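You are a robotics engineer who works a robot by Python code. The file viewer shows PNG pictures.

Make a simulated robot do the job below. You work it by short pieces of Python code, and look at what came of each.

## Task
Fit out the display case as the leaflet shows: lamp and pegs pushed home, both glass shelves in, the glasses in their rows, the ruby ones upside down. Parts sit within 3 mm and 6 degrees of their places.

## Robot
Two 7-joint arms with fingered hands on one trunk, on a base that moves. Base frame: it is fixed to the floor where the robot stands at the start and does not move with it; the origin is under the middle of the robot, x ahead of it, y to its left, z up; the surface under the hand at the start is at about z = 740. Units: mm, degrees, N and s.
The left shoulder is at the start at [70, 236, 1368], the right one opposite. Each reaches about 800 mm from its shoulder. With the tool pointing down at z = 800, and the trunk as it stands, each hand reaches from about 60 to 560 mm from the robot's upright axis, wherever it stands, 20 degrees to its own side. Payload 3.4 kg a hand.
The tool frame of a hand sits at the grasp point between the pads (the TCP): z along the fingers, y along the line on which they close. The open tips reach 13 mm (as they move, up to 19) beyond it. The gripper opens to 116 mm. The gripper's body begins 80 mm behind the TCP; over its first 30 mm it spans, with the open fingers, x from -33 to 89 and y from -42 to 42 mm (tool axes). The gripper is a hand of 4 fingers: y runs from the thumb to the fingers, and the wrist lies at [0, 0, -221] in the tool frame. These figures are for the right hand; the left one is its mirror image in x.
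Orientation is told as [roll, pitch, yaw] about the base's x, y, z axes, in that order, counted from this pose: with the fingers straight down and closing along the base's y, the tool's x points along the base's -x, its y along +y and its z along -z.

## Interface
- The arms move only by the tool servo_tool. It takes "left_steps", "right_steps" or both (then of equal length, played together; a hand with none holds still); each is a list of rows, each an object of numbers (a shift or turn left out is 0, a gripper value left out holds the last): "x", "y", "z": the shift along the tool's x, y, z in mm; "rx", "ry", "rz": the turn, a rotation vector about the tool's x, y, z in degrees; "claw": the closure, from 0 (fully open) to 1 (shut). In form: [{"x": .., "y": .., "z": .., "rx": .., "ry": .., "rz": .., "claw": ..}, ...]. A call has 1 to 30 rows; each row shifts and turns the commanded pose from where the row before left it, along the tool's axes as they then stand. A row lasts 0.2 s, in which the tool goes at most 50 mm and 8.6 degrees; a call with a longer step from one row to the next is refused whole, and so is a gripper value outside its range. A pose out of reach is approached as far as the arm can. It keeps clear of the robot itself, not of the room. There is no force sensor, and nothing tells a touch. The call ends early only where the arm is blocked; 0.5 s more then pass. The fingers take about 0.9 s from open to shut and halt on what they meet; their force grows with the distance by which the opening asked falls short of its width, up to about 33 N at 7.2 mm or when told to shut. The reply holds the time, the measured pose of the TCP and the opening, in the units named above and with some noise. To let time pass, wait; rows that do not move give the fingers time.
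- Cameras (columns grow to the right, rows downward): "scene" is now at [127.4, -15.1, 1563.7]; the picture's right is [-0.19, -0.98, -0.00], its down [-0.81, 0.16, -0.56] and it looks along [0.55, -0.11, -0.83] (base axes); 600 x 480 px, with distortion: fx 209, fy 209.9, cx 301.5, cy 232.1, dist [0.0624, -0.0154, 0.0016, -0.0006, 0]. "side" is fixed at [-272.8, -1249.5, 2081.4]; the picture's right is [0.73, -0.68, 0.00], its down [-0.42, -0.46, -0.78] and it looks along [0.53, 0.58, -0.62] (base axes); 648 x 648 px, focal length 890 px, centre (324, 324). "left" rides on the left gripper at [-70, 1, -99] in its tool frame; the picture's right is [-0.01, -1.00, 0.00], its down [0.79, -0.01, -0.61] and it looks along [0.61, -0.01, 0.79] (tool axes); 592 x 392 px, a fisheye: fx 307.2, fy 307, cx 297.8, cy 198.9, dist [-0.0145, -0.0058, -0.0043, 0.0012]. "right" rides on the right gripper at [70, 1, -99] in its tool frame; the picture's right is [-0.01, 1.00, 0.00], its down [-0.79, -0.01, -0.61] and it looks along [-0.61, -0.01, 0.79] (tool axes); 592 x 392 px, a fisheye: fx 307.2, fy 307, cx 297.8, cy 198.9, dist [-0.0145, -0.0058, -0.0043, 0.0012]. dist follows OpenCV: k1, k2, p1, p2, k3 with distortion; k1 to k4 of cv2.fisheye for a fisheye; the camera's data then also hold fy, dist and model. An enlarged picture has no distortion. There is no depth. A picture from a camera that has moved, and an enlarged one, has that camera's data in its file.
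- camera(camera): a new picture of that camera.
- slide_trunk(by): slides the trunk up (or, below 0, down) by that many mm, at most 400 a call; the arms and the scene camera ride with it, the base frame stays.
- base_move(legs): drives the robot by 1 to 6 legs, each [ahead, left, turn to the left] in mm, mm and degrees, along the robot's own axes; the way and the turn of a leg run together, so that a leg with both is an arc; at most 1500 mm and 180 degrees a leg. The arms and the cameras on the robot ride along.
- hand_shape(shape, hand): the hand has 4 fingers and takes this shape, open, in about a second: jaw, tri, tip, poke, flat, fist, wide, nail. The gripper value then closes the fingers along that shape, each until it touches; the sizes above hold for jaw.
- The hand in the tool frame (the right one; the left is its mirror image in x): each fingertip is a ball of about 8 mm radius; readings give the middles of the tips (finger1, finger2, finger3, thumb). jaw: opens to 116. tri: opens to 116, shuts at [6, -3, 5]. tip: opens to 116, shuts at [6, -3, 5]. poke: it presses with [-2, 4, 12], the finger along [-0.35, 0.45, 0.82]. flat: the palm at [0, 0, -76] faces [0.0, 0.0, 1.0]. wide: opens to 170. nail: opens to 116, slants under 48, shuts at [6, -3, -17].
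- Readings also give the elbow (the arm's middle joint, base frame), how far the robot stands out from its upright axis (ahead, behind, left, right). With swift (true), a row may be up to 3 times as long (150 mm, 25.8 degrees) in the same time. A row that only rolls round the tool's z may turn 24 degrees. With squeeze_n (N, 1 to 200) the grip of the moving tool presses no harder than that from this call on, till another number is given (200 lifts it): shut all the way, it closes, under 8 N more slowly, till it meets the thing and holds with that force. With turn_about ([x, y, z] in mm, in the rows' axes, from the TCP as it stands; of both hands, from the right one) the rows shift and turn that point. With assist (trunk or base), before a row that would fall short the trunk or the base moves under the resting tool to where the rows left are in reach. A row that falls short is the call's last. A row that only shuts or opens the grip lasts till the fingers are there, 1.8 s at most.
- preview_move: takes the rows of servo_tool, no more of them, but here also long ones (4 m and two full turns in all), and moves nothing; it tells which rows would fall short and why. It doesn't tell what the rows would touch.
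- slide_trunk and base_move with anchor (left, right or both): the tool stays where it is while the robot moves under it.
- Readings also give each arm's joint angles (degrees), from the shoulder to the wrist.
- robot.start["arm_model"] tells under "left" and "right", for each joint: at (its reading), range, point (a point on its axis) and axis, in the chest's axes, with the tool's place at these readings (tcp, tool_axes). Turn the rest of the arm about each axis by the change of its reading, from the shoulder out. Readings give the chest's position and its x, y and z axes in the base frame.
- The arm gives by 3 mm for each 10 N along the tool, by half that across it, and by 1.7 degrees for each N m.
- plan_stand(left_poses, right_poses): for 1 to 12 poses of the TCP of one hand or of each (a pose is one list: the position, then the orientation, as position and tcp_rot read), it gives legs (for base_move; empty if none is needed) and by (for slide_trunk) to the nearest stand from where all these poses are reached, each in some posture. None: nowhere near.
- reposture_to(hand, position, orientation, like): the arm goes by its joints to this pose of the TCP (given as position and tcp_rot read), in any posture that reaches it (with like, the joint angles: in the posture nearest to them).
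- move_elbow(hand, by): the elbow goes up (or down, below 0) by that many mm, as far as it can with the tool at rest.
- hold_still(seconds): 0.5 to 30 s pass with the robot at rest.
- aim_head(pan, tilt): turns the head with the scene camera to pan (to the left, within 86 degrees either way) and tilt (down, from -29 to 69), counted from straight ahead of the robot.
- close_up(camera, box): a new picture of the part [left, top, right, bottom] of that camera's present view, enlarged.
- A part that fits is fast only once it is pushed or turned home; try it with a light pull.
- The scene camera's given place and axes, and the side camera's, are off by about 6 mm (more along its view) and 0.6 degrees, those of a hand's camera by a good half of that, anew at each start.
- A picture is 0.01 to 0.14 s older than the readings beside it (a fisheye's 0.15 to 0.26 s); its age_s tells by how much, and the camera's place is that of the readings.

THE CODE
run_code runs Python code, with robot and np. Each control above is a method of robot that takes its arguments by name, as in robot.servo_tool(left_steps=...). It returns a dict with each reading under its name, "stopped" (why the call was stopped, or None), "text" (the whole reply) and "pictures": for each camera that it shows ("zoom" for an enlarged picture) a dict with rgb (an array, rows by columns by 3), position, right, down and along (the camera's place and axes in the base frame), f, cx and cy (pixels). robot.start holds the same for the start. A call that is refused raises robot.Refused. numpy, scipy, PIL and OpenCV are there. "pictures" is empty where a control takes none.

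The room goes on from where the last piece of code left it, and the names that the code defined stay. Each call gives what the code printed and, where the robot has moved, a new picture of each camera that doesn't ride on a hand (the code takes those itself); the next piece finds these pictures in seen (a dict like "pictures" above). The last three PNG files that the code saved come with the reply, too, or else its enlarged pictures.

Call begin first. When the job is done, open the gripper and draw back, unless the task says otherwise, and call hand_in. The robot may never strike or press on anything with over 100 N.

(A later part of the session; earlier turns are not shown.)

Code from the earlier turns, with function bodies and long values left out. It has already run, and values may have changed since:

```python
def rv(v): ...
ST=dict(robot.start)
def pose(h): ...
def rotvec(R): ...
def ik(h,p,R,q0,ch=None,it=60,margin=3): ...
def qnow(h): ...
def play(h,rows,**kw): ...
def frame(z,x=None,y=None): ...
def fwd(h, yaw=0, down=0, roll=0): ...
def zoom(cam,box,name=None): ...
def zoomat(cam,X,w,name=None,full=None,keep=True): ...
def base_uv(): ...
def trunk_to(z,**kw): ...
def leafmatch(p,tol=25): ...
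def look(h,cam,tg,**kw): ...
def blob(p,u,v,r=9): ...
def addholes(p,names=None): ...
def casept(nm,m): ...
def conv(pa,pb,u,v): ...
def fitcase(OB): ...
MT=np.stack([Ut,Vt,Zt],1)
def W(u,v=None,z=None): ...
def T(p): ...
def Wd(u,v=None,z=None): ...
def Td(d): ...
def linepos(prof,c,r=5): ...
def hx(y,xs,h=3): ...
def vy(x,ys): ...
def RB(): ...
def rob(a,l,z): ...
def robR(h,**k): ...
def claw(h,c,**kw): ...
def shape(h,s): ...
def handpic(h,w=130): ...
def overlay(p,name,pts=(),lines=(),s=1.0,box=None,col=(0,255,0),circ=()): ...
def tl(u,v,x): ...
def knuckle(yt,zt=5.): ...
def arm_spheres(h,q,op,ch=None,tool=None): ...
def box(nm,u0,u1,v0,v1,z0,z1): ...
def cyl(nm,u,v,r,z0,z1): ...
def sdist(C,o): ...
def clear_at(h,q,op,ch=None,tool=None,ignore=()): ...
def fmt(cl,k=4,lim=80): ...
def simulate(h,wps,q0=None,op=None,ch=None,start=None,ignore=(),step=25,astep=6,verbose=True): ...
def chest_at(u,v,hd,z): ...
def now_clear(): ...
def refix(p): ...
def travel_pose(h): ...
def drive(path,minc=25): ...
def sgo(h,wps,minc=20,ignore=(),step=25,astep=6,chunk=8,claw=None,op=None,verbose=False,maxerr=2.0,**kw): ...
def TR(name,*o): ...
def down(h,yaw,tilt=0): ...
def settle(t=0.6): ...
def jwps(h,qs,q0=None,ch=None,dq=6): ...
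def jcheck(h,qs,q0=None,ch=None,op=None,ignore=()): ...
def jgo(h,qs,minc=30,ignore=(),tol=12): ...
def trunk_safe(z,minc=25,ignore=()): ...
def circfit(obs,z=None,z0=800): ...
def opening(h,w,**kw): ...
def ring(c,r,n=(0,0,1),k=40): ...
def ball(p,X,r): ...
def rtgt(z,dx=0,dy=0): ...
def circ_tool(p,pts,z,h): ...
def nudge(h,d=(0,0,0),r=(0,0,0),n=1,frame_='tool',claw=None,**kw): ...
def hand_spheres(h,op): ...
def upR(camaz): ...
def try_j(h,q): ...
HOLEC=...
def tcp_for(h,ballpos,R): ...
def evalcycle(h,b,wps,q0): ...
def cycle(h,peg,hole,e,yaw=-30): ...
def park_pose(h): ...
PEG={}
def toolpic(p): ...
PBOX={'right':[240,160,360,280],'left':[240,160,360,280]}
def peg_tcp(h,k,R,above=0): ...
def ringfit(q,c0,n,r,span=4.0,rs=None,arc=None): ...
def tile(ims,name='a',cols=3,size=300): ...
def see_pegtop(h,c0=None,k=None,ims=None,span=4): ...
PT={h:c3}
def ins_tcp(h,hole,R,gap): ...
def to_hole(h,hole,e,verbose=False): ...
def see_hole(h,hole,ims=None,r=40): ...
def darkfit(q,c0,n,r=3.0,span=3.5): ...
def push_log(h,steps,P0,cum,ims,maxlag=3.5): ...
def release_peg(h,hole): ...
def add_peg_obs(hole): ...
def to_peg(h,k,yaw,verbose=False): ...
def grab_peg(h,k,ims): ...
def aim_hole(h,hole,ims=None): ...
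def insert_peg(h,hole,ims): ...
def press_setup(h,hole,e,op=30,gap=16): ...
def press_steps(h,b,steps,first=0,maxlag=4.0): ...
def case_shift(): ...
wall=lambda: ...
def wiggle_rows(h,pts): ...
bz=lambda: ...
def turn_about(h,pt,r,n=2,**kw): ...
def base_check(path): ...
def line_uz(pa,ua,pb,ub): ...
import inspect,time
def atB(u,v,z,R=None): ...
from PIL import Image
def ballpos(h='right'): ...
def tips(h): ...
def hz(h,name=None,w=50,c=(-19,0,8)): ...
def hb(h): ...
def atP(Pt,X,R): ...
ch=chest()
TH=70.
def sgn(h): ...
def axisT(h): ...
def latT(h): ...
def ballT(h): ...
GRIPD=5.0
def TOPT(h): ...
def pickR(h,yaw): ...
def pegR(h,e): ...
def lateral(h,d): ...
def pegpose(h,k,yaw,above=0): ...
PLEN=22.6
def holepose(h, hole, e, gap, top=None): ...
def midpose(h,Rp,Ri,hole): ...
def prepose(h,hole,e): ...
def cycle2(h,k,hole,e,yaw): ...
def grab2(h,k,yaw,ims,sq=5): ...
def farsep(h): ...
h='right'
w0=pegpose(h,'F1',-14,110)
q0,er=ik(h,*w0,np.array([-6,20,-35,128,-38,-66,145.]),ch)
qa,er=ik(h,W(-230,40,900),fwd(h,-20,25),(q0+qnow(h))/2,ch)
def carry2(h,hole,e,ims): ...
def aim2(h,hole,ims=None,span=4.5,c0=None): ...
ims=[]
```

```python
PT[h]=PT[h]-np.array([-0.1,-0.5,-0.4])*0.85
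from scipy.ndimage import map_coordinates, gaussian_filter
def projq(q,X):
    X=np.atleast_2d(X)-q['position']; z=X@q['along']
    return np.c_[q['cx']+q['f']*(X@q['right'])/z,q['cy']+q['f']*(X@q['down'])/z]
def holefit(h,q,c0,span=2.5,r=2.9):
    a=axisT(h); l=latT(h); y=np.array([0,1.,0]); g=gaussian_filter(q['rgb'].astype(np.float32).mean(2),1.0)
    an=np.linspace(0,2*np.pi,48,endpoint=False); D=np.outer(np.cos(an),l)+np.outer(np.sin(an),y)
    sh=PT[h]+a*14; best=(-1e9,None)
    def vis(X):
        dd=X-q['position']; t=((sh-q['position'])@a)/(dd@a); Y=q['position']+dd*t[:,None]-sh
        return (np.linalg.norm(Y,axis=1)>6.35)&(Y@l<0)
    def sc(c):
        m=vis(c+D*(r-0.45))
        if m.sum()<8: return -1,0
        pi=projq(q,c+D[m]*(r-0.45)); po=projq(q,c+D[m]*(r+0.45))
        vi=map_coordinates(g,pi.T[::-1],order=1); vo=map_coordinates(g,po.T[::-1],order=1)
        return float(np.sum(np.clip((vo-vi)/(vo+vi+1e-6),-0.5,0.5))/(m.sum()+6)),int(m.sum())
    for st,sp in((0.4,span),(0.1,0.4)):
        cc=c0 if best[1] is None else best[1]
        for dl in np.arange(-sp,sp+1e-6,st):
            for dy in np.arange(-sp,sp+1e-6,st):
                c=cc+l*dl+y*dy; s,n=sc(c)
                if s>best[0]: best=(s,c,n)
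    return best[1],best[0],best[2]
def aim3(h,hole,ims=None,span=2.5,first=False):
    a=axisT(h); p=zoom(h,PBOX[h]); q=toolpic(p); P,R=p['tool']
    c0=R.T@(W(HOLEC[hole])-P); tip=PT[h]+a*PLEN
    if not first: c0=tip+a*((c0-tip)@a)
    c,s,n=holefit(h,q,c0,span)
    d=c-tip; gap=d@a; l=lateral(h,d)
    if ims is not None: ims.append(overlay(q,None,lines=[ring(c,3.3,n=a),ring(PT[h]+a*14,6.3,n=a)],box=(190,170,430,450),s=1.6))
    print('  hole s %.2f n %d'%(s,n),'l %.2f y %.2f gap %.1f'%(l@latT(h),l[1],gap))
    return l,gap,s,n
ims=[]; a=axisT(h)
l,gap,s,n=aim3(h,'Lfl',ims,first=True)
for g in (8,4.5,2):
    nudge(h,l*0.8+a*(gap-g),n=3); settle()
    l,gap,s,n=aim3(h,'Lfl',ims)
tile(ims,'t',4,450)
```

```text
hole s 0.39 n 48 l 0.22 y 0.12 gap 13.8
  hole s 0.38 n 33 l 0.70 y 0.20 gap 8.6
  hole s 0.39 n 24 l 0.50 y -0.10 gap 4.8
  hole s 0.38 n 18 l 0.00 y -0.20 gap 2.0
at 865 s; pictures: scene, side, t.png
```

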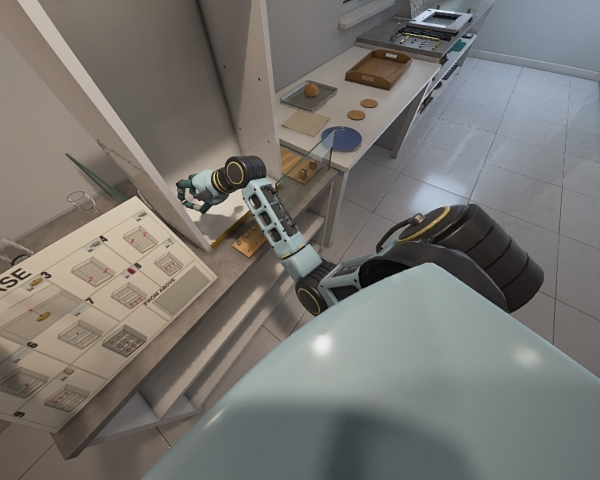

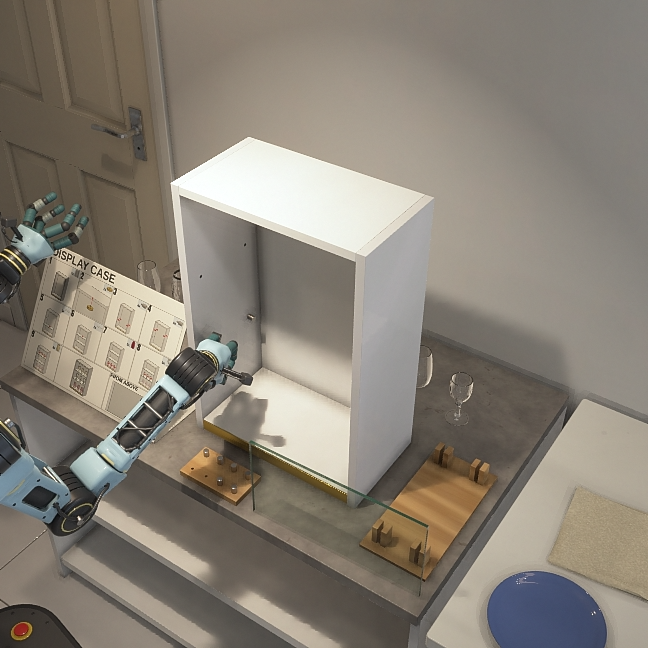

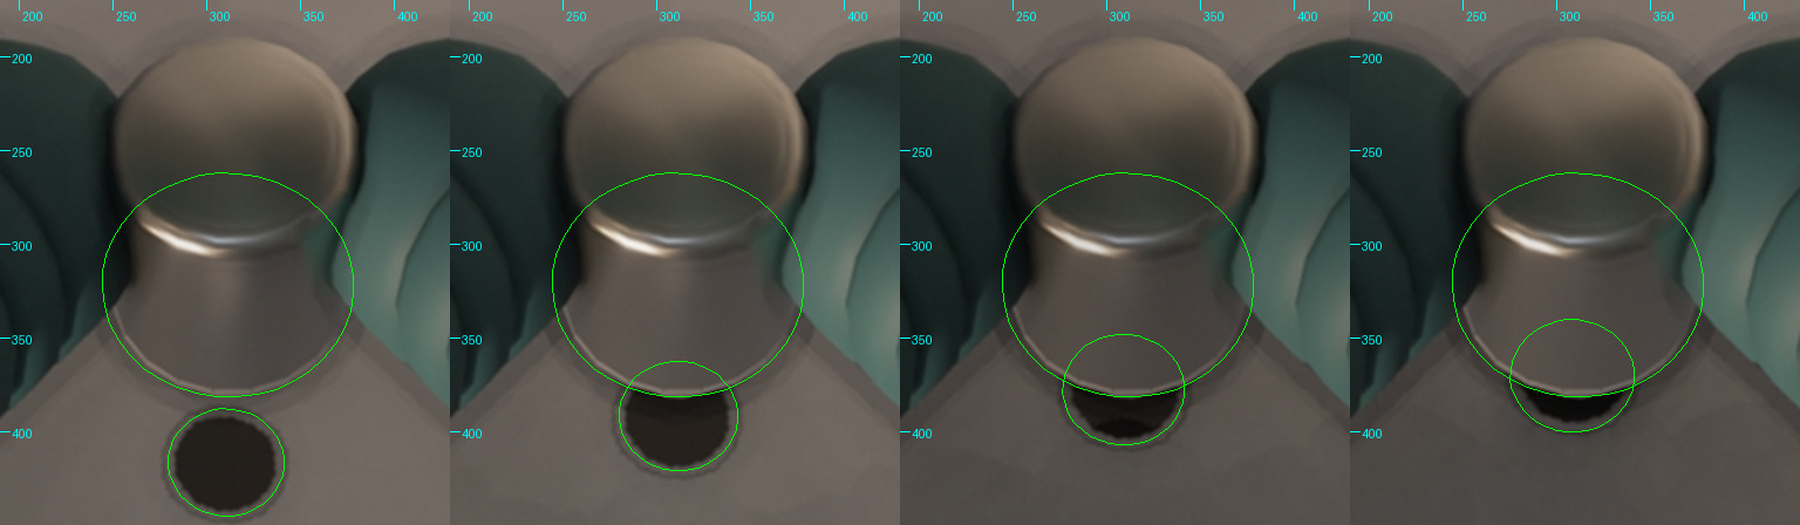

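```python
def gapnow(h,hole):
    P,R=pose(h); return (R.T@(W(HOLEC[hole])-P)-PT[h])@axisT(h)-PLEN
def pz(h): return zoom(h,PBOX[h])['rgb'][150:450,170:450]
ims=[pz(h)]; cmd=gapnow(h,'Lfl')
for st in (2,2,2,2):
    nudge(h,a*st+(l if st==2 and len(ims)==1 else 0),n=3); settle(); cmd-=st
    print('cmd %.1f gap %.1f'%(cmd,gapnow(h,'Lfl')),farsep(h)); ims.append(pz(h))
Image.fromarray(np.hstack(ims)).resize((1820,390),Image.LANCZOS).save('t.png')
```

```text
cmd 0.0 gap -1.2 22.5
cmd -2.0 gap -2.2 22.5
cmd -4.0 gap -3.4 22.5
cmd -6.0 gap -5.3 22.5
at 871 s; pictures: scene, side, t.png
```

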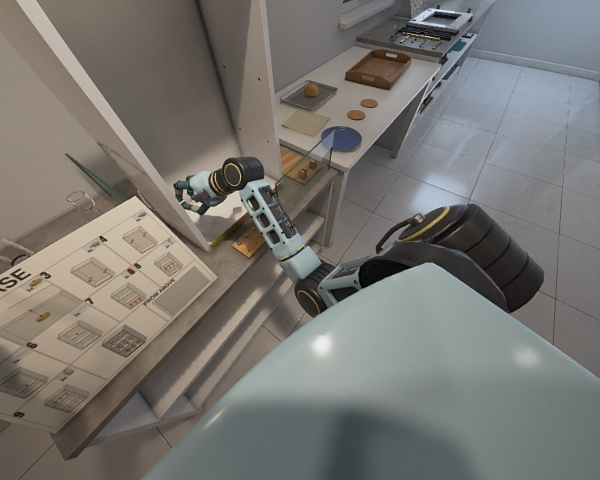

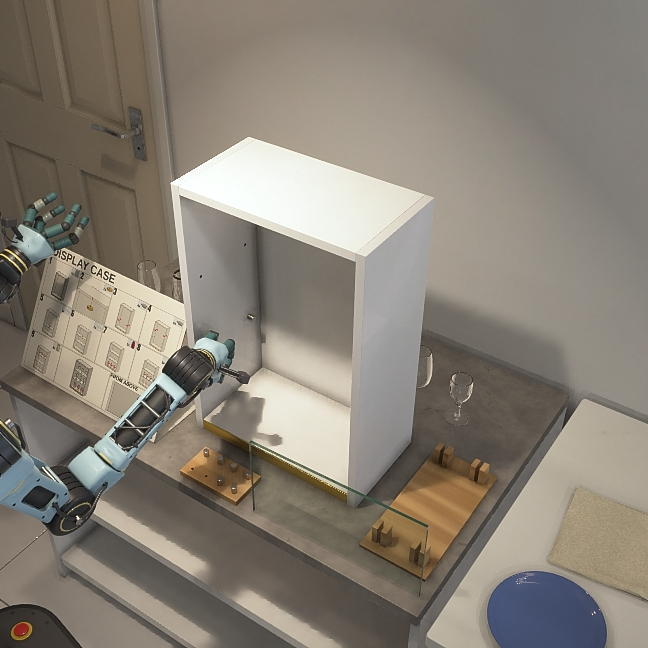

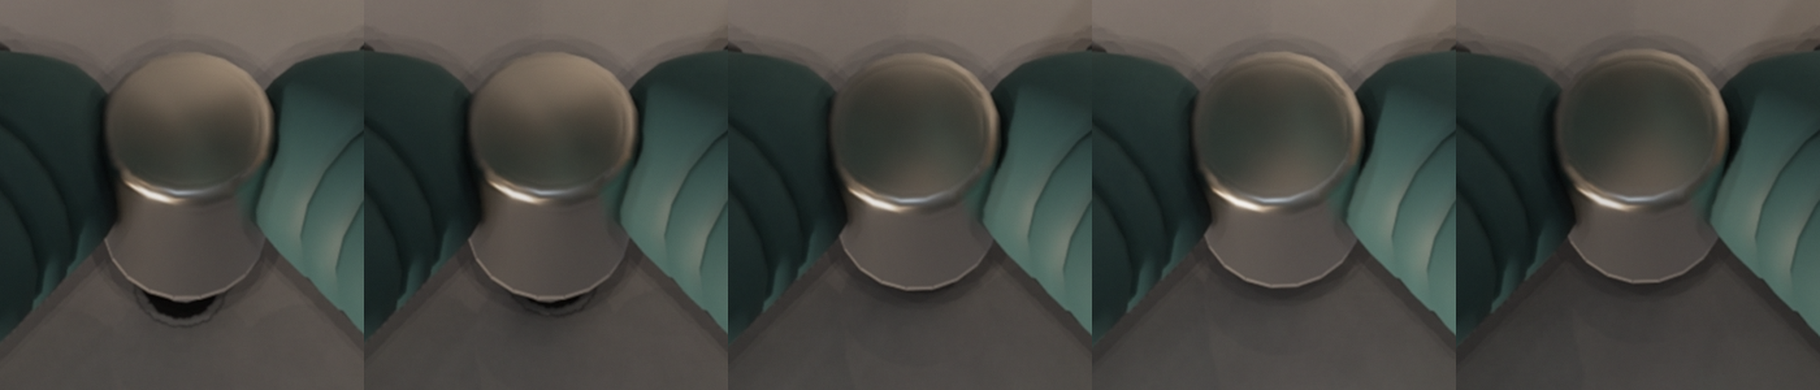

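```python
ims=[]
nudge(h,latT(h)*1.5,n=3); settle(); ims.append(pz(h)); print('gap %.1f'%gapnow(h,'Lfl'))
claw(h,1,squeeze_n=14); settle(); ims.append(pz(h)); print('gap %.1f'%gapnow(h,'Lfl'),farsep(h))
def wig(h,adv,r,n=8,turns=1):
    a=axisT(h); l=latT(h); y=np.array([0,1.,0]); pts=[]
    N=n*turns
    for i in range(1,N+1):
        rr=r*min(1,i/2,(N-i)/2); t=2*np.pi*i/n
        pts.append(a*adv*min(1,i/(N*0.6))+l*rr*np.cos(t)+y*rr*np.sin(t))
    rows=[]; prev=np.zeros(3)
    for c in pts:
        d=c-prev; prev=c; rows.append(dict(x=float(d[0]),y=float(d[1]),z=float(d[2])))
    play(h,rows)
for i in range(2):
    wig(h,2.2,1.0,8,2); settle(); ims.append(pz(h)); print('gap %.1f'%gapnow(h,'Lfl'),farsep(h))
Image.fromarray(np.hstack(ims)).resize((1680,450),Image.LANCZOS).save('t.png')
```

```text
gap -5.9
gap -6.0 21.2
gap -6.9 21.2
gap -8.4 21.2
at 882 s; pictures: scene, side, t.png
```

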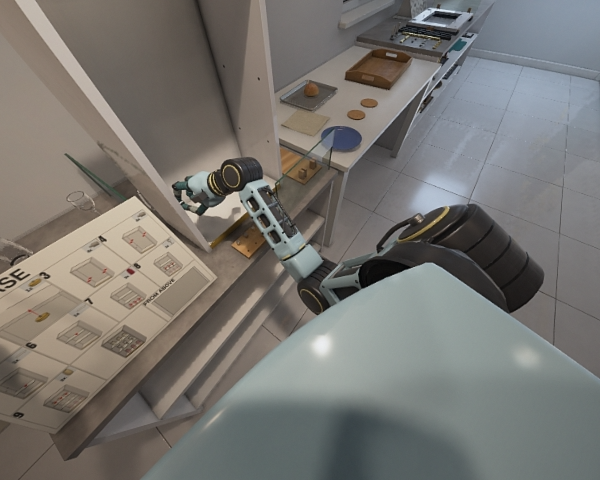

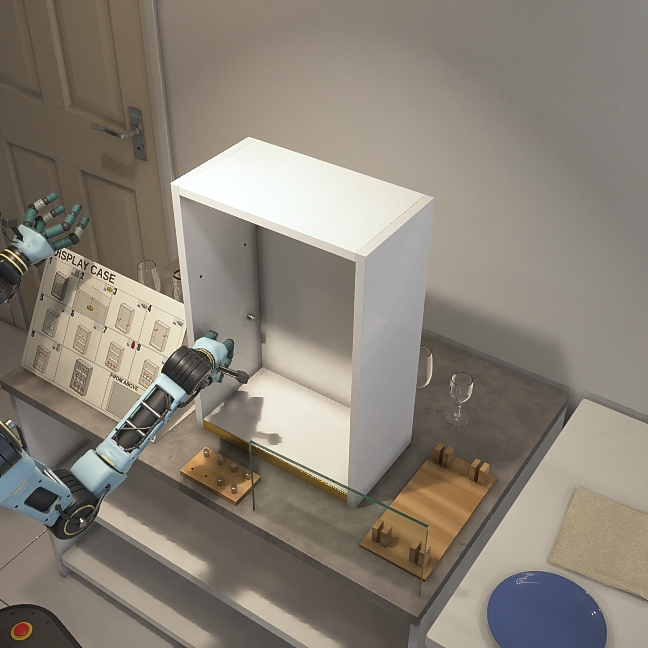

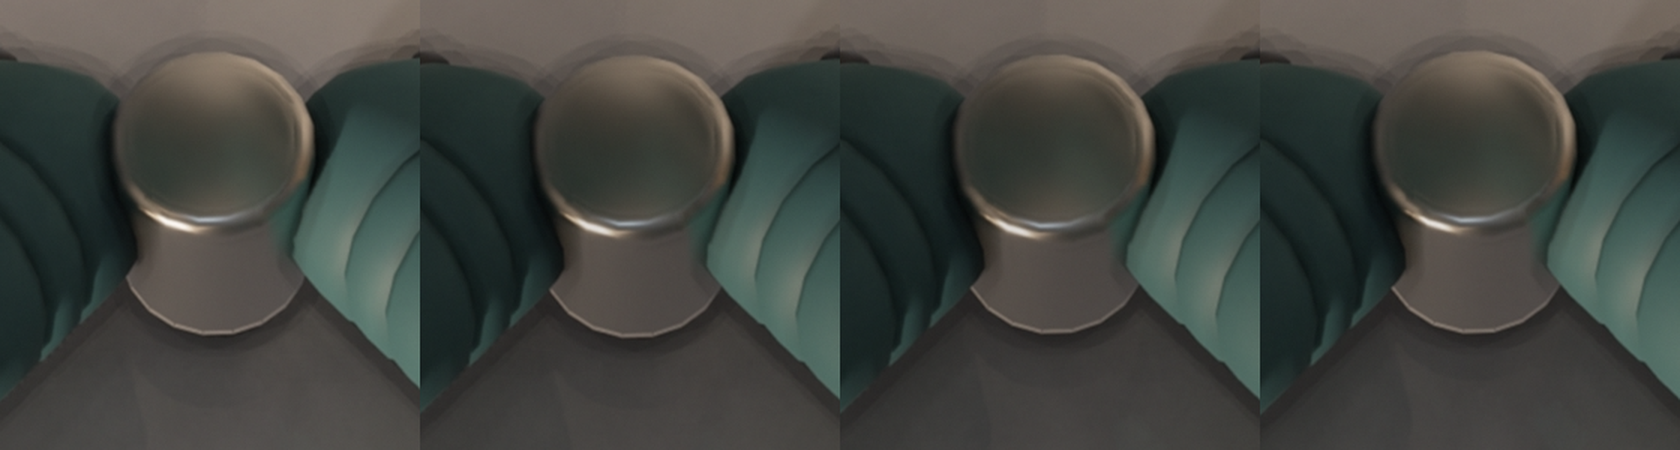

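```python
def wall(h):
    P,R=pose(h); return 180.6-abs(T(P+R@ballT(h))[1])
ims=[]
print('wall',wall(h))
nudge(h,-a*1.5,n=2); opening(h,18); settle(); ims.append(pz(h)); print('wall',wall(h))
nudge(h,-a*(13.5-wall(h)),n=3); settle(); ims.append(pz(h)); print('wall',wall(h))
c,s,q=see_pegtop(h,c0=TOPT(h)+a*1.0,span=3); print(s,c,lateral(h,c-TOPT(h)))
Image.fromarray(np.hstack(ims)).resize((1120,600),Image.LANCZOS).save('t.png')
```

```text
wall 8.957850101770703
wall 7.475305298384228
wall 13.49297011241606
2.816312346354928 [-16.1  -0.1   0.9] [-0.9 -0.1 -2.4]
at 886 s; pictures: scene, side, t.png
```

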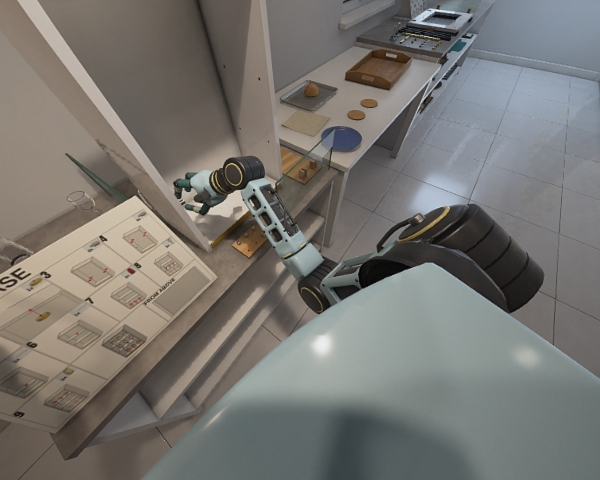

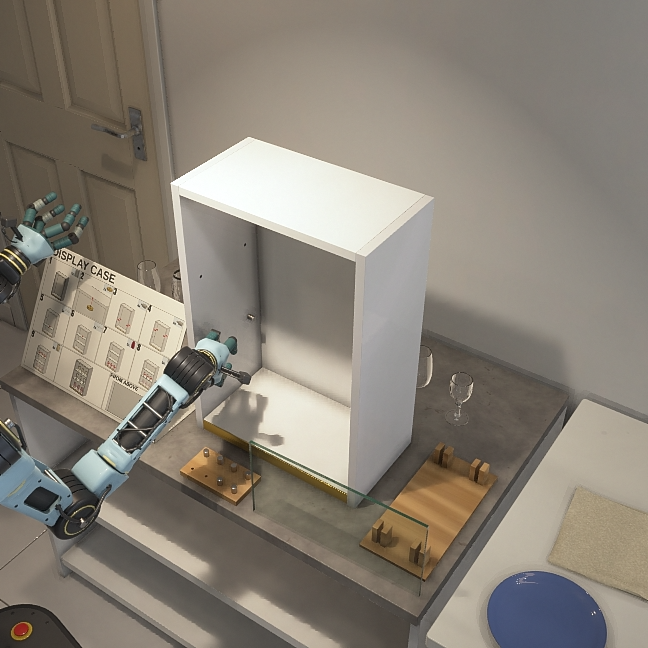

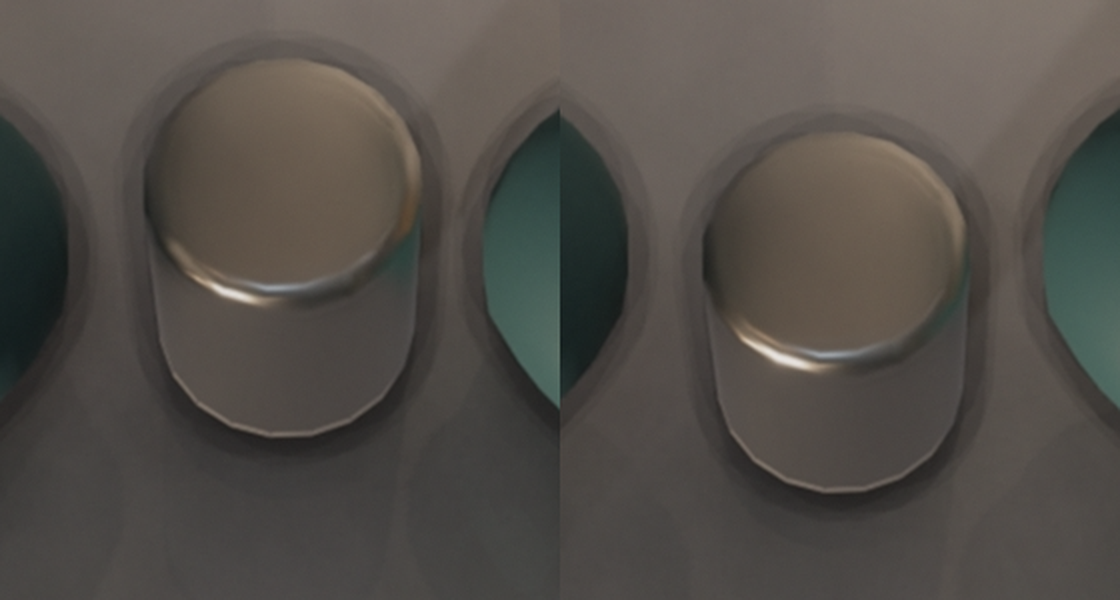

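```python
ims=[]
nudge(h,-a*(29-wall(h))-latT(h)*1.8,n=4); claw(h,1,squeeze_n=20); settle(); ims.append(pz(h)); w0=wall(h); print('wall',w0,tips(h).tolist())
cmd=w0
for st in (4,2,2,2):
    nudge(h,a*st,n=3); settle(); cmd-=st; print('cmd %.1f wall %.1f'%(cmd,wall(h)),farsep(h)); ims.append(pz(h))
Image.fromarray(np.hstack(ims)).resize((1820,390),Image.LANCZOS).save('t.png')
```

```text
wall 29.502711129678232 [[18.7, 6.2, 5.1], [-18.6, 4.9, 4.0], [-18.4, -4.8, 4.5], [19.2, -4.3, 4.1]]
cmd 25.5 wall 25.9 9.7
cmd 23.5 wall 24.8 9.7
cmd 21.5 wall 23.8 9.7
cmd 19.5 wall 23.5 9.7
at 894 s; pictures: scene, side, t.png
```

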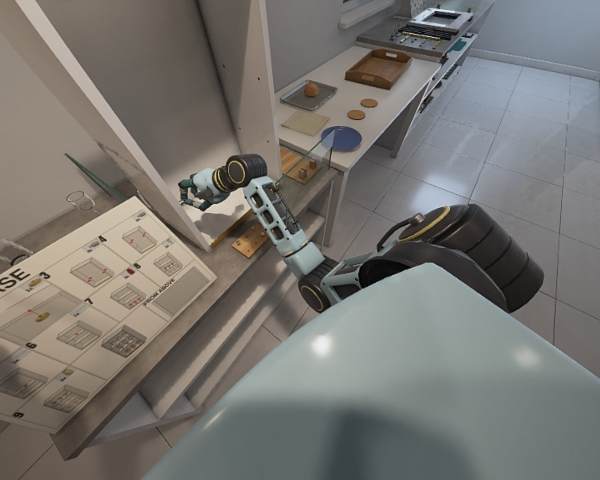

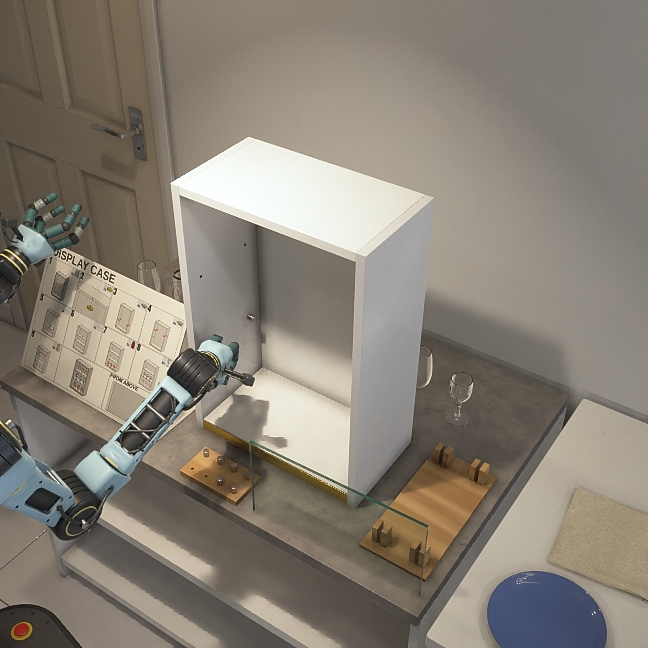

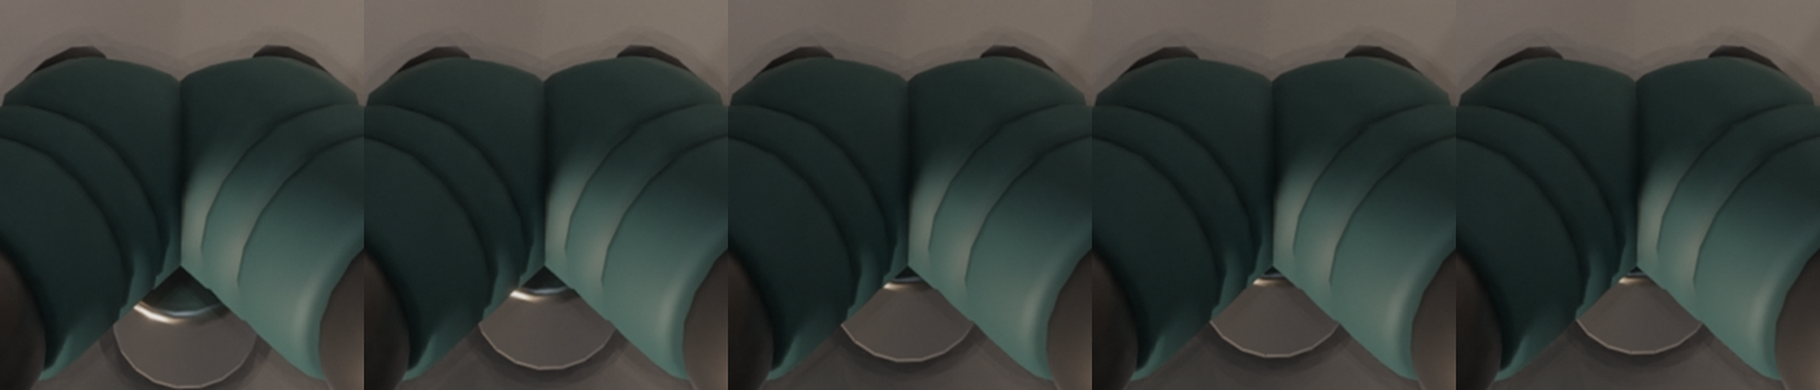

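```python
ims=[]
for r_,adv in ((2.0,1.0),(2.8,1.0)):
    wig(h,adv,r_,8,2); settle(); cmd-=adv; print('cmd %.1f wall %.1f'%(cmd,wall(h)),farsep(h)); ims.append(pz(h))
    if wall(h)<20.8: break
Image.fromarray(np.hstack(ims)).save('t.png')
```

```text
cmd 18.5 wall 21.7 9.7
cmd 17.5 wall 21.6 9.7
at 903 s; pictures: scene, side, t.png
```

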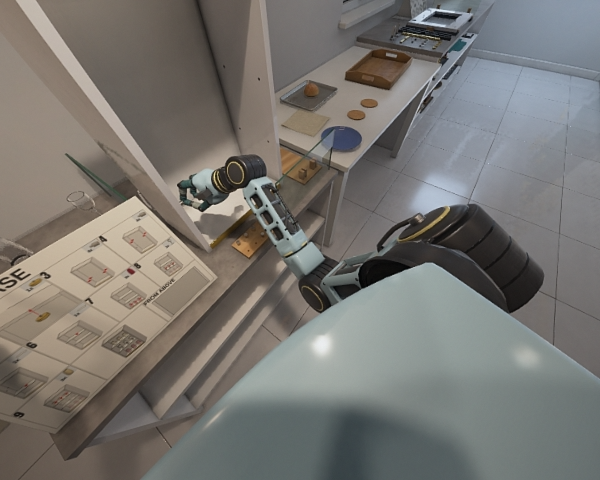

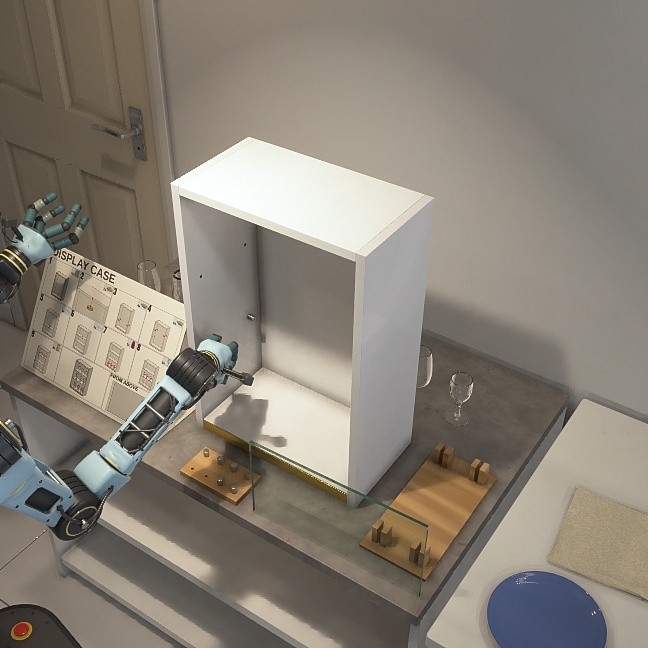

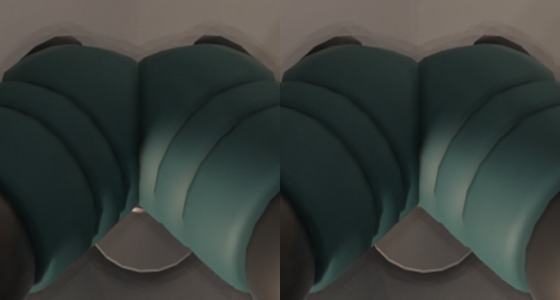

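```python
nudge(h,-a*14,n=4); opening(h,50,squeeze_n=8)
P,Rn=pose(h)
wv=Wd(np.cos(np.radians(35)),0,-np.sin(np.radians(35)))
sgo(h,[(P-wv*110+Wd(0,10,0),Rn)],minc=5); settle()
z1=zoomat(h,W(HOLEC['Lfl'])+Wd(0,-5,0),45)
z2=zoomat('side',W(HOLEC['Lbl'])+Wd(0,-5,0),60)
z3=zoomat(h,W(HOLEC['Lbl'])+Wd(0,-5,0),45)
tile([Image.fromarray(z['rgb']) for z in (z1,z3,z2)],'t',3,600)
```

```text
right at [ -55.9  138.4 1002. ] err [-0.3 -0.9 -0.9] [ 0.  -0.1 -0.1] op 49.5 elb [-428.  136.  899.] q [ 14.  -8.   1. 128.  24. -92. 167.] | caseL/tip 36
at 907 s; pictures: scene, side, t.png
```

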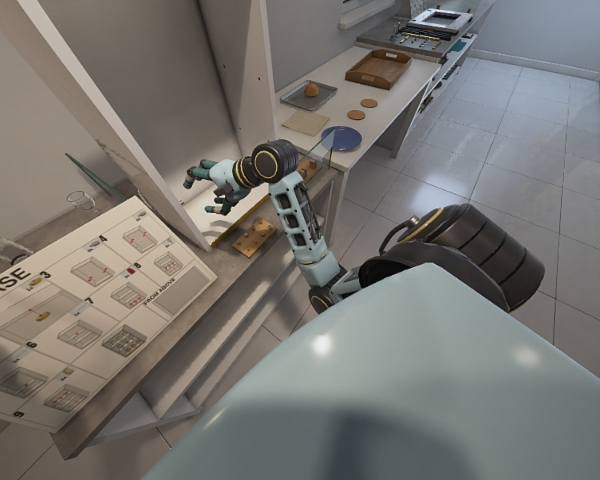

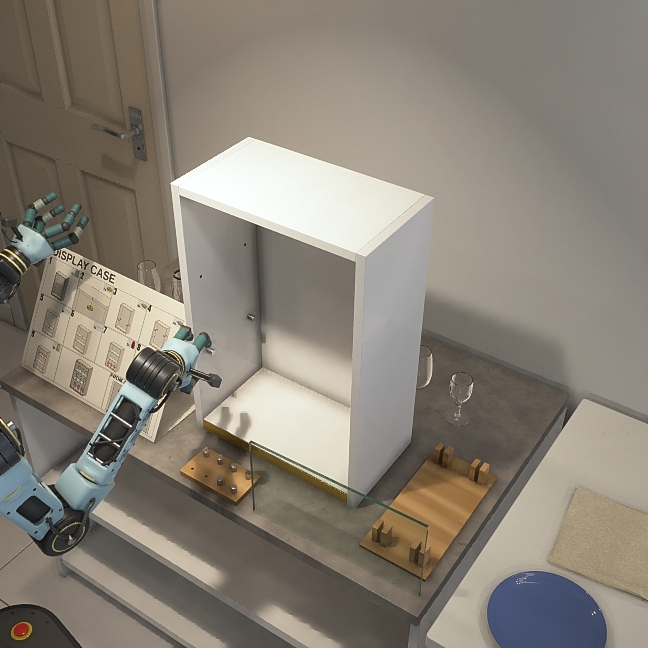

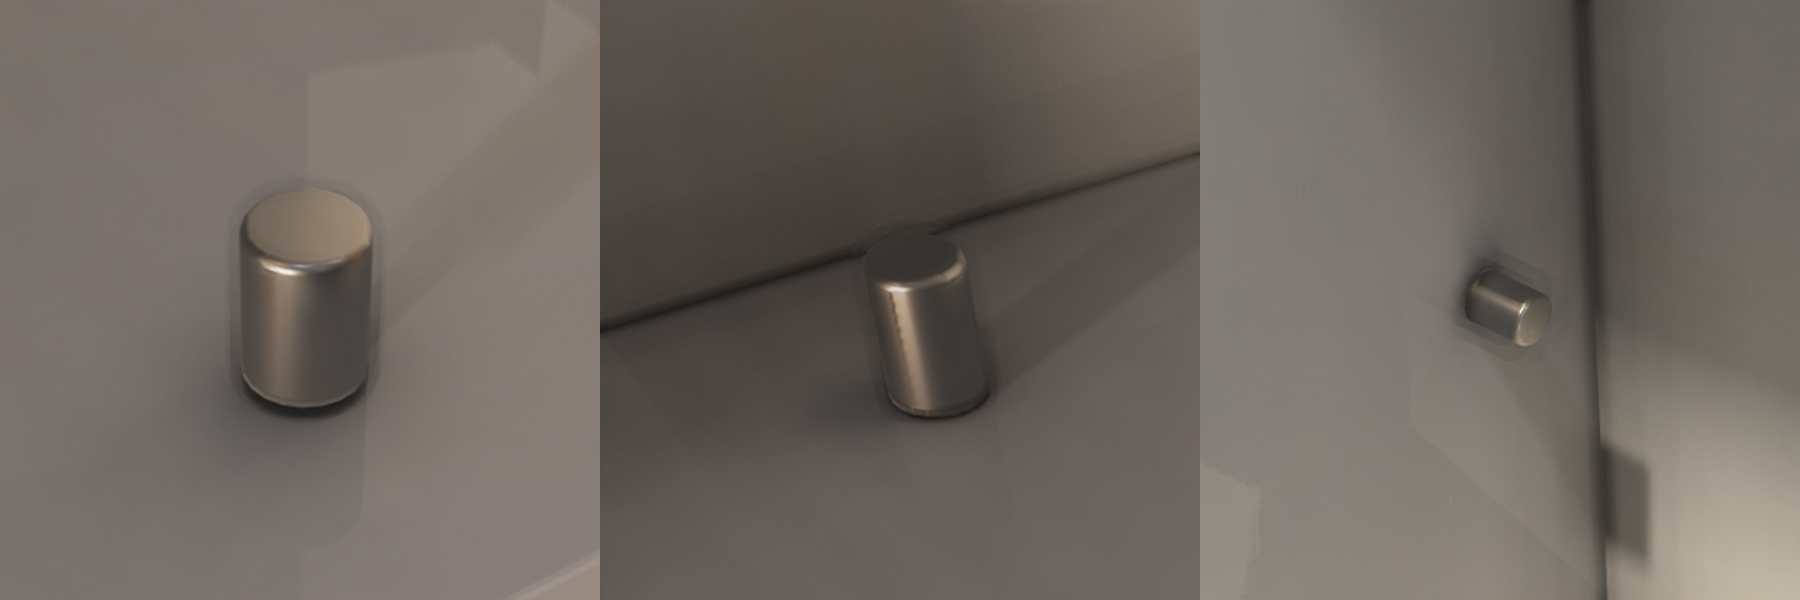

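```python
def presspose(h,hole,e,w):
    R=pegR(h,e); return (W(HOLEC[hole])-R@(ballT(h)+axisT(h)*w),R)
def press2(h,hole,e,ims,plan=((2.0,0),(3.0,1.0)),tocmd=17.0,lbias=0.8):
    a=axisT(h)
    sgo(h,[presspose(h,hole,e,32)],minc=4,step=15,op=10); claw(h,1,squeeze_n=20); settle()
    P,R=pose(h); d=lateral(h,R.T@(W(HOLEC[hole])-P)-ballT(h))
    w=wall(h); nudge(h,d+a*(w-25),n=3); nudge(h,a*(25-tocmd)+latT(h)*lbias,n=5); settle(); cmd=tocmd; adv_=0
    print('  cmd %.1f wall %.1f'%(cmd,wall(h))); ims.append(pz(h))
    for r_,adv in plan:
        wig(h,adv,r_,8,2); settle(); cmd-=adv; print('  cmd %.1f wall %.1f'%(cmd,wall(h)),farsep(h)); ims.append(pz(h))
    nudge(h,-a*(33-cmd),n=4)
def look_peg(h,hole,e,back=110):
    opening(h,50,squeeze_n=8)
    P,R=presspose(h,hole,e,30); wv=Wd(np.cos(np.radians(e)),0,-np.sin(np.radians(e)))
    sgo(h,[(P-wv*back+Wd(0,6*sgn(h),0),R)],minc=5); settle()
    return zoomat(h,W(HOLEC[hole])+Wd(0,0,0),48)
ims=[]
press2(h,'Lfl',35,ims,plan=((2.0,0.5),(3.0,1.0),(3.0,0.5)),tocmd=16.5)
z1=look_peg(h,'Lfl',35)
Image.fromarray(np.hstack([np.array(Image.fromarray(i).resize((300,320))) for i in ims])).save('t.png')
Image.fromarray(z1['rgb']).save('z1.png'); print(case_shift())
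```

```text
right at [ 36.  129.6 936. ] err [ 0.6  0.5 -1.5] [0.1 0.1 0.3] op 49.5 elb [-396.  125.  916.] q [ 21.  -7.   2. 102.  26. -76. 159.] | caseL/tip 23
  cmd 16.5 wall 20.4
  cmd 16.0 wall 19.0 10.4
  cmd 15.0 wall 19.0 10.4
  cmd 14.5 wall 19.1 10.4
right at [ -54.1  136.4 1000.1] err [ 0.6 -0.7 -0.5] [-0.   0.   0.2] op 49.6 elb [-426.  133.  902.] q [ 14.  -7.   2. 128.  25. -93. 167.] | caseL/tip 36
[(0, 0, 1.0), (0, 0, 0.99), (0, 0, 0.99), (0, 0, 1.0)]
at 932 s; pictures: scene, side, t.png, z1.png
```

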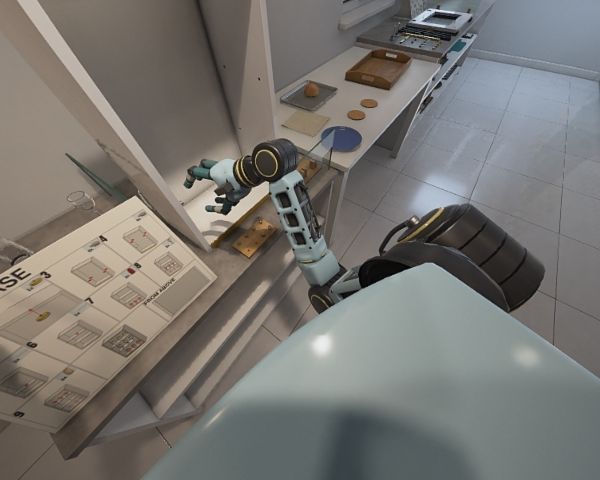

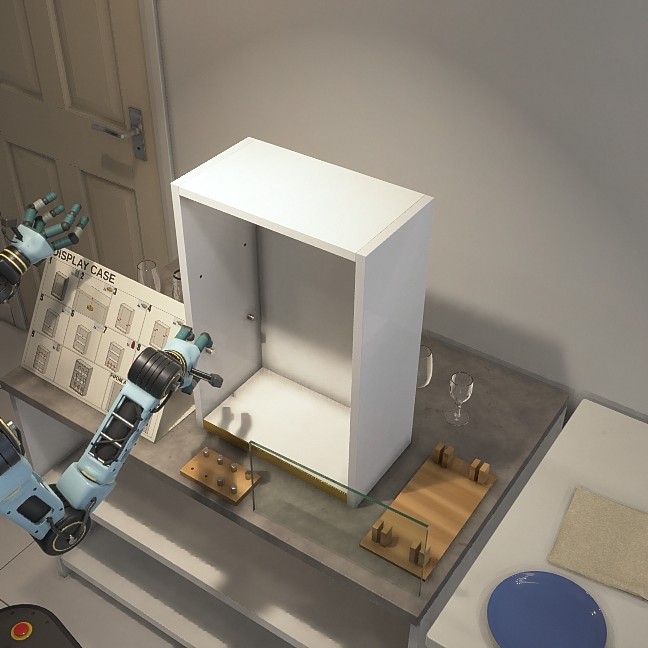

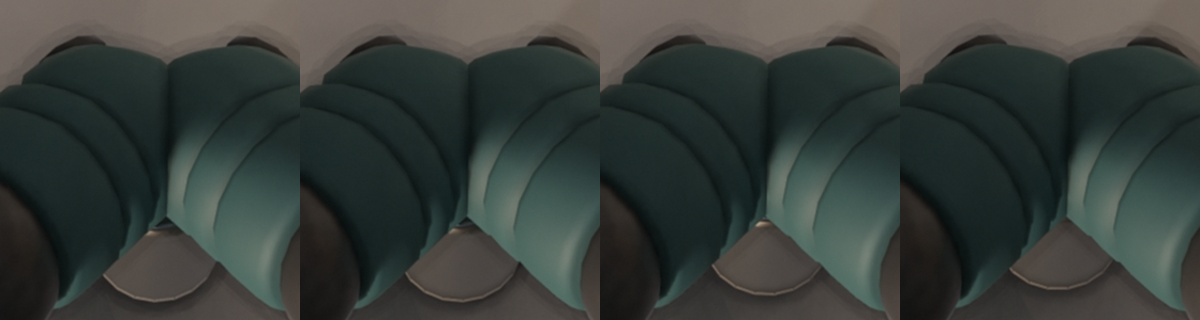

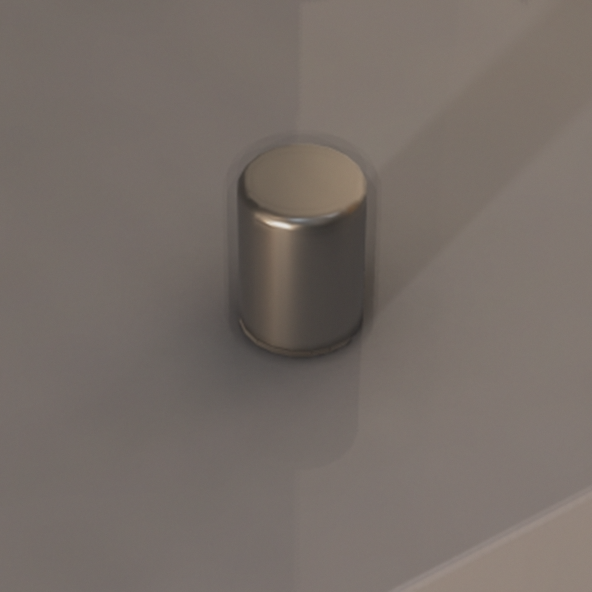

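```python
add_peg_obs('Lfl')
t0=time.time(); res=[]
hl='left'
for bu in (-520,-580):
  for bv in (-260,-180,-100):
    for hd in (0,12):
      for cz in (1160,1230):
        for seed in ([0,25,-35,125,-20,-70,100],[0,25,-35,125,40,-70,60]):
            b=(bu,bv,hd,cz); wps=cycle2(hl,'F4','Rbl',35,-32)[:7]
            r=evalcycle(hl,b,wps,np.array(seed,float))
            if r is None: continue
            em,dm,marg,cm,qs=r
            res.append((em,dm,marg.min(),min([v[0] for k,v in cm.items() if k not in('caseF',)]+[99]),b,np.round(qs[3]),np.round(qs[-1]),fmt(cm)))
print(time.time()-t0)
res.sort(key=lambda r:(r[0]>1,-min(r[2],20)+r[1]*0.5))
for r in res[:14]: print(np.round(r[:4],1),*r[4:])
```

```text
4.374373197555542
[ 0.  12.8  4.9 18.3] (-580, -260, 12, 1160) [ -6.  26.  -9.  95.  87. -36.  20.] [ 63. -16.  -9.  29.  24. -40. 166.] shelfA/dist 18
[ 0.   9.6  3.  18.3] (-520, -260, 12, 1230) [ 12.  55. -62.  89.  29.  19. 105.] [ 39. -12. -15.  58.  20. -44. 169.] shelfA/dist 18
[ 0.6 10.   3.  18.3] (-520, -180, 0, 1230) [-24.  41. -23. 101.   1.   9. 114.] [ 29. -20.   0.  73.   3. -48. 169.] shelfA/dist 18
[ 0.  10.   3.  18.3] (-580, -180, 0, 1230) [ -8.  44. -34.  93.  15.   8. 107.] [ 46. -17.   4.  46.   6. -38. 169.] shelfA/dist 18
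[ 0.  10.6  3.  18.3] (-520, -260, 12, 1160) [ 14.  66. -60. 105.  45.  12.  94.] [ 41. -18.  -8.  67.  13. -56. 169.] shelfA/dist 18
[ 0.  11.6  3.  18.3] (-520, -260, 12, 1160) [-19.  32.  -6. 105.  94. -32.  16.] [ 41. -18.  -8.  67.  13. -56. 169.] shelfA/dist 18
[ 0.6 12.1  3.  18.3] (-520, -180, 0, 1230) [-14.  53. -41. 101.  61.  16.  64.] [ 29. -20.   0.  73.   3. -48. 169.] shelfA/dist 18
[ 0.  13.1  3.  18.3] (-580, -260, 0, 1230) [ -5.  55. -38.  87.  19.  19. 114.] [ 43.  -2.  -8.  54.  24. -42. 169.] shelfA/dist 18
[ 0.  13.3  3.  18.3] (-580, -260, 0, 1160) [-24.  33.   4. 103.  99. -29.  15.] [ 45.  -7.   0.  63.  16. -55. 169.] shelfA/dist 18
[ 0.  14.7  3.  18.3] (-520, -260, 12, 1230) [-15.  25.  -9.  89. 105. -34.  -5.] [ 39. -12. -15.  58.  20. -44. 169.] shelfA/dist 18
[ 0.  15.8  3.  18.3] (-580, -260, 0, 1160) [-12.  66. -30. 103.  35.  12. 105.] [ 45.  -7.   0.  63.  16. -55. 169.] shelfA/dist 18
[ 0.  16.7  3.  18.3] (-520, -260, 0, 1230) [-26.  52. -21.  95.   8.  20. 117.] [ 27.  -6.  -3.  78.  17. -52. 169.] shelfA/dist 18
[ 0.  19.6  3.  18.3] (-580, -260, 12, 1160) [  3.  45. -31.  95. 112. -18.  14.] [ 63. -15. -12.  29.  26. -39. 167.] shelfA/dist 18
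[ 0.8 21.1  3.  18.3] (-520, -260, 0, 1160) [-38.  32.   9. 111. 108. -27.   6.] [ 31. -11.   1.  85.  12. -64. 169.] shelfA/dist 18
at 932 s; pictures: none, as the robot has not moved
```

```python
t0=time.time(); res=[]
for bu in (-470,-520,-570):
  for bv in (-420,-370,-320,-270):
    for hd in (8,18,28):
      for cz in (1160,1220):
        for seed in ([-5,25,-10,100,90,-50,15],[5,45,-35,100,110,-50,15]):
            b=(bu,bv,hd,cz); wps=cycle2(hl,'F4','Rbl',35,-30)[:7]
            r=evalcycle(hl,b,wps,np.array(seed,float))
            if r is None: continue
            em,dm,marg,cm,qs=r
            res.append((em,dm,marg.min(),min([v[0] for k,v in cm.items() if k not in('caseF',)]+[99]),b,np.round(qs[3]),np.round(qs[-1]),fmt(cm)))
print(time.time()-t0)
res.sort(key=lambda r:(r[0]>1,r[3]<15,-min(r[2],20)+r[1]*0.5))
for r in res[:14]: print(np.round(r[:4],1),*r[4:])
```

```text
11.147204399108887
[ 0.  10.3 17.3 17.7] (-470, -420, 28, 1220) [  8.  23.  -4.  64. 101. -61.  -9.] [ 50.  -4. -30.  46.  54. -44. 153.] shelfA/dist 18
[ 0.  10.7 15.7 17.7] (-520, -420, 18, 1220) [  5.  26.   2.  63. 104. -58.  -9.] [ 53.   4. -29.  42.  59. -41. 153.] shelfA/dist 18
[ 0.  11.4 15.5 17.7] (-570, -420, 8, 1220) [  1.  28.  10.  61. 107. -57. -10.] [ 57.  13. -30.  37.  67. -39. 151.] shelfA/dist 18
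[ 0.  10.6 12.3 17.7] (-470, -370, 28, 1220) [  1.  21.  -7.  75.  98. -55.  -5.] [ 45. -11. -26.  51.  41. -45. 158.] shelfA/dist 18
[ 0.  11.  11.3 17.7] (-520, -370, 18, 1220) [ -2.  23.   0.  74. 101. -52.  -5.] [ 49.  -3. -23.  47.  44. -43. 158.] shelfA/dist 18
[ 0.  11.2 10.7 17.7] (-520, -320, 18, 1220) [ -6.  21.  -3.  82.  97. -46.  -1.] [ 46. -12. -16.  48.  31. -43. 160.] shelfA/dist 18
[ 0.  11.9 10.5 17.7] (-570, -270, 8, 1220) [-11.  20.  -1.  86.  97. -37.   2.] [ 50. -12.  -4.  42.  22. -40. 161.] shelfA/dist 18
[ 0.  10.   9.3 17.7] (-470, -420, 28, 1160) [  4.  28.  -3.  79.  99. -60.   4.] [ 53.  -1. -33.  55.  52. -51. 163.] shelfA/dist 18
[ 0.  11.4  9.4 17.7] (-570, -370, 8, 1220) [ -5.  25.   8.  72. 104. -50.  -6.] [ 53.   6. -24.  42.  51. -40. 158.] shelfA/dist 18
[ 0.  10.4  7.9 17.7] (-520, -420, 18, 1160) [ -1.  30.   4.  79. 102. -56.   4.] [ 56.   7. -32.  52.  56. -48. 164.] shelfA/dist 18
[ 0.  11.8  8.2 17.7] (-570, -320, 8, 1220) [ -9.  22.   4.  80. 101. -44.  -2.] [ 50.  -2. -14.  44.  36. -41. 161.] shelfA/dist 18
[ 0.  13.7  9.  17.7] (-470, -420, 28, 1220) [ 11.  34. -22.  64. 121. -52. -14.] [ 60.   5. -60.  46.  78. -33. 161.] shelfA/dist 18
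[ 0.  11.9  7.2 17.7] (-570, -420, 8, 1160) [ -5.  32.  12.  77. 105. -54.   3.] [ 59.  17. -34.  47.  63. -44. 163.] shelfA/dist 18
[ 0.  16.4  9.  17.7] (-520, -420, 18, 1220) [  6.  37. -16.  63. 125. -49. -15.] [ 62.  12. -61.  42.  84. -31. 159.] shelfA/dist 18
at 932 s; pictures: none, as the robot has not moved
```

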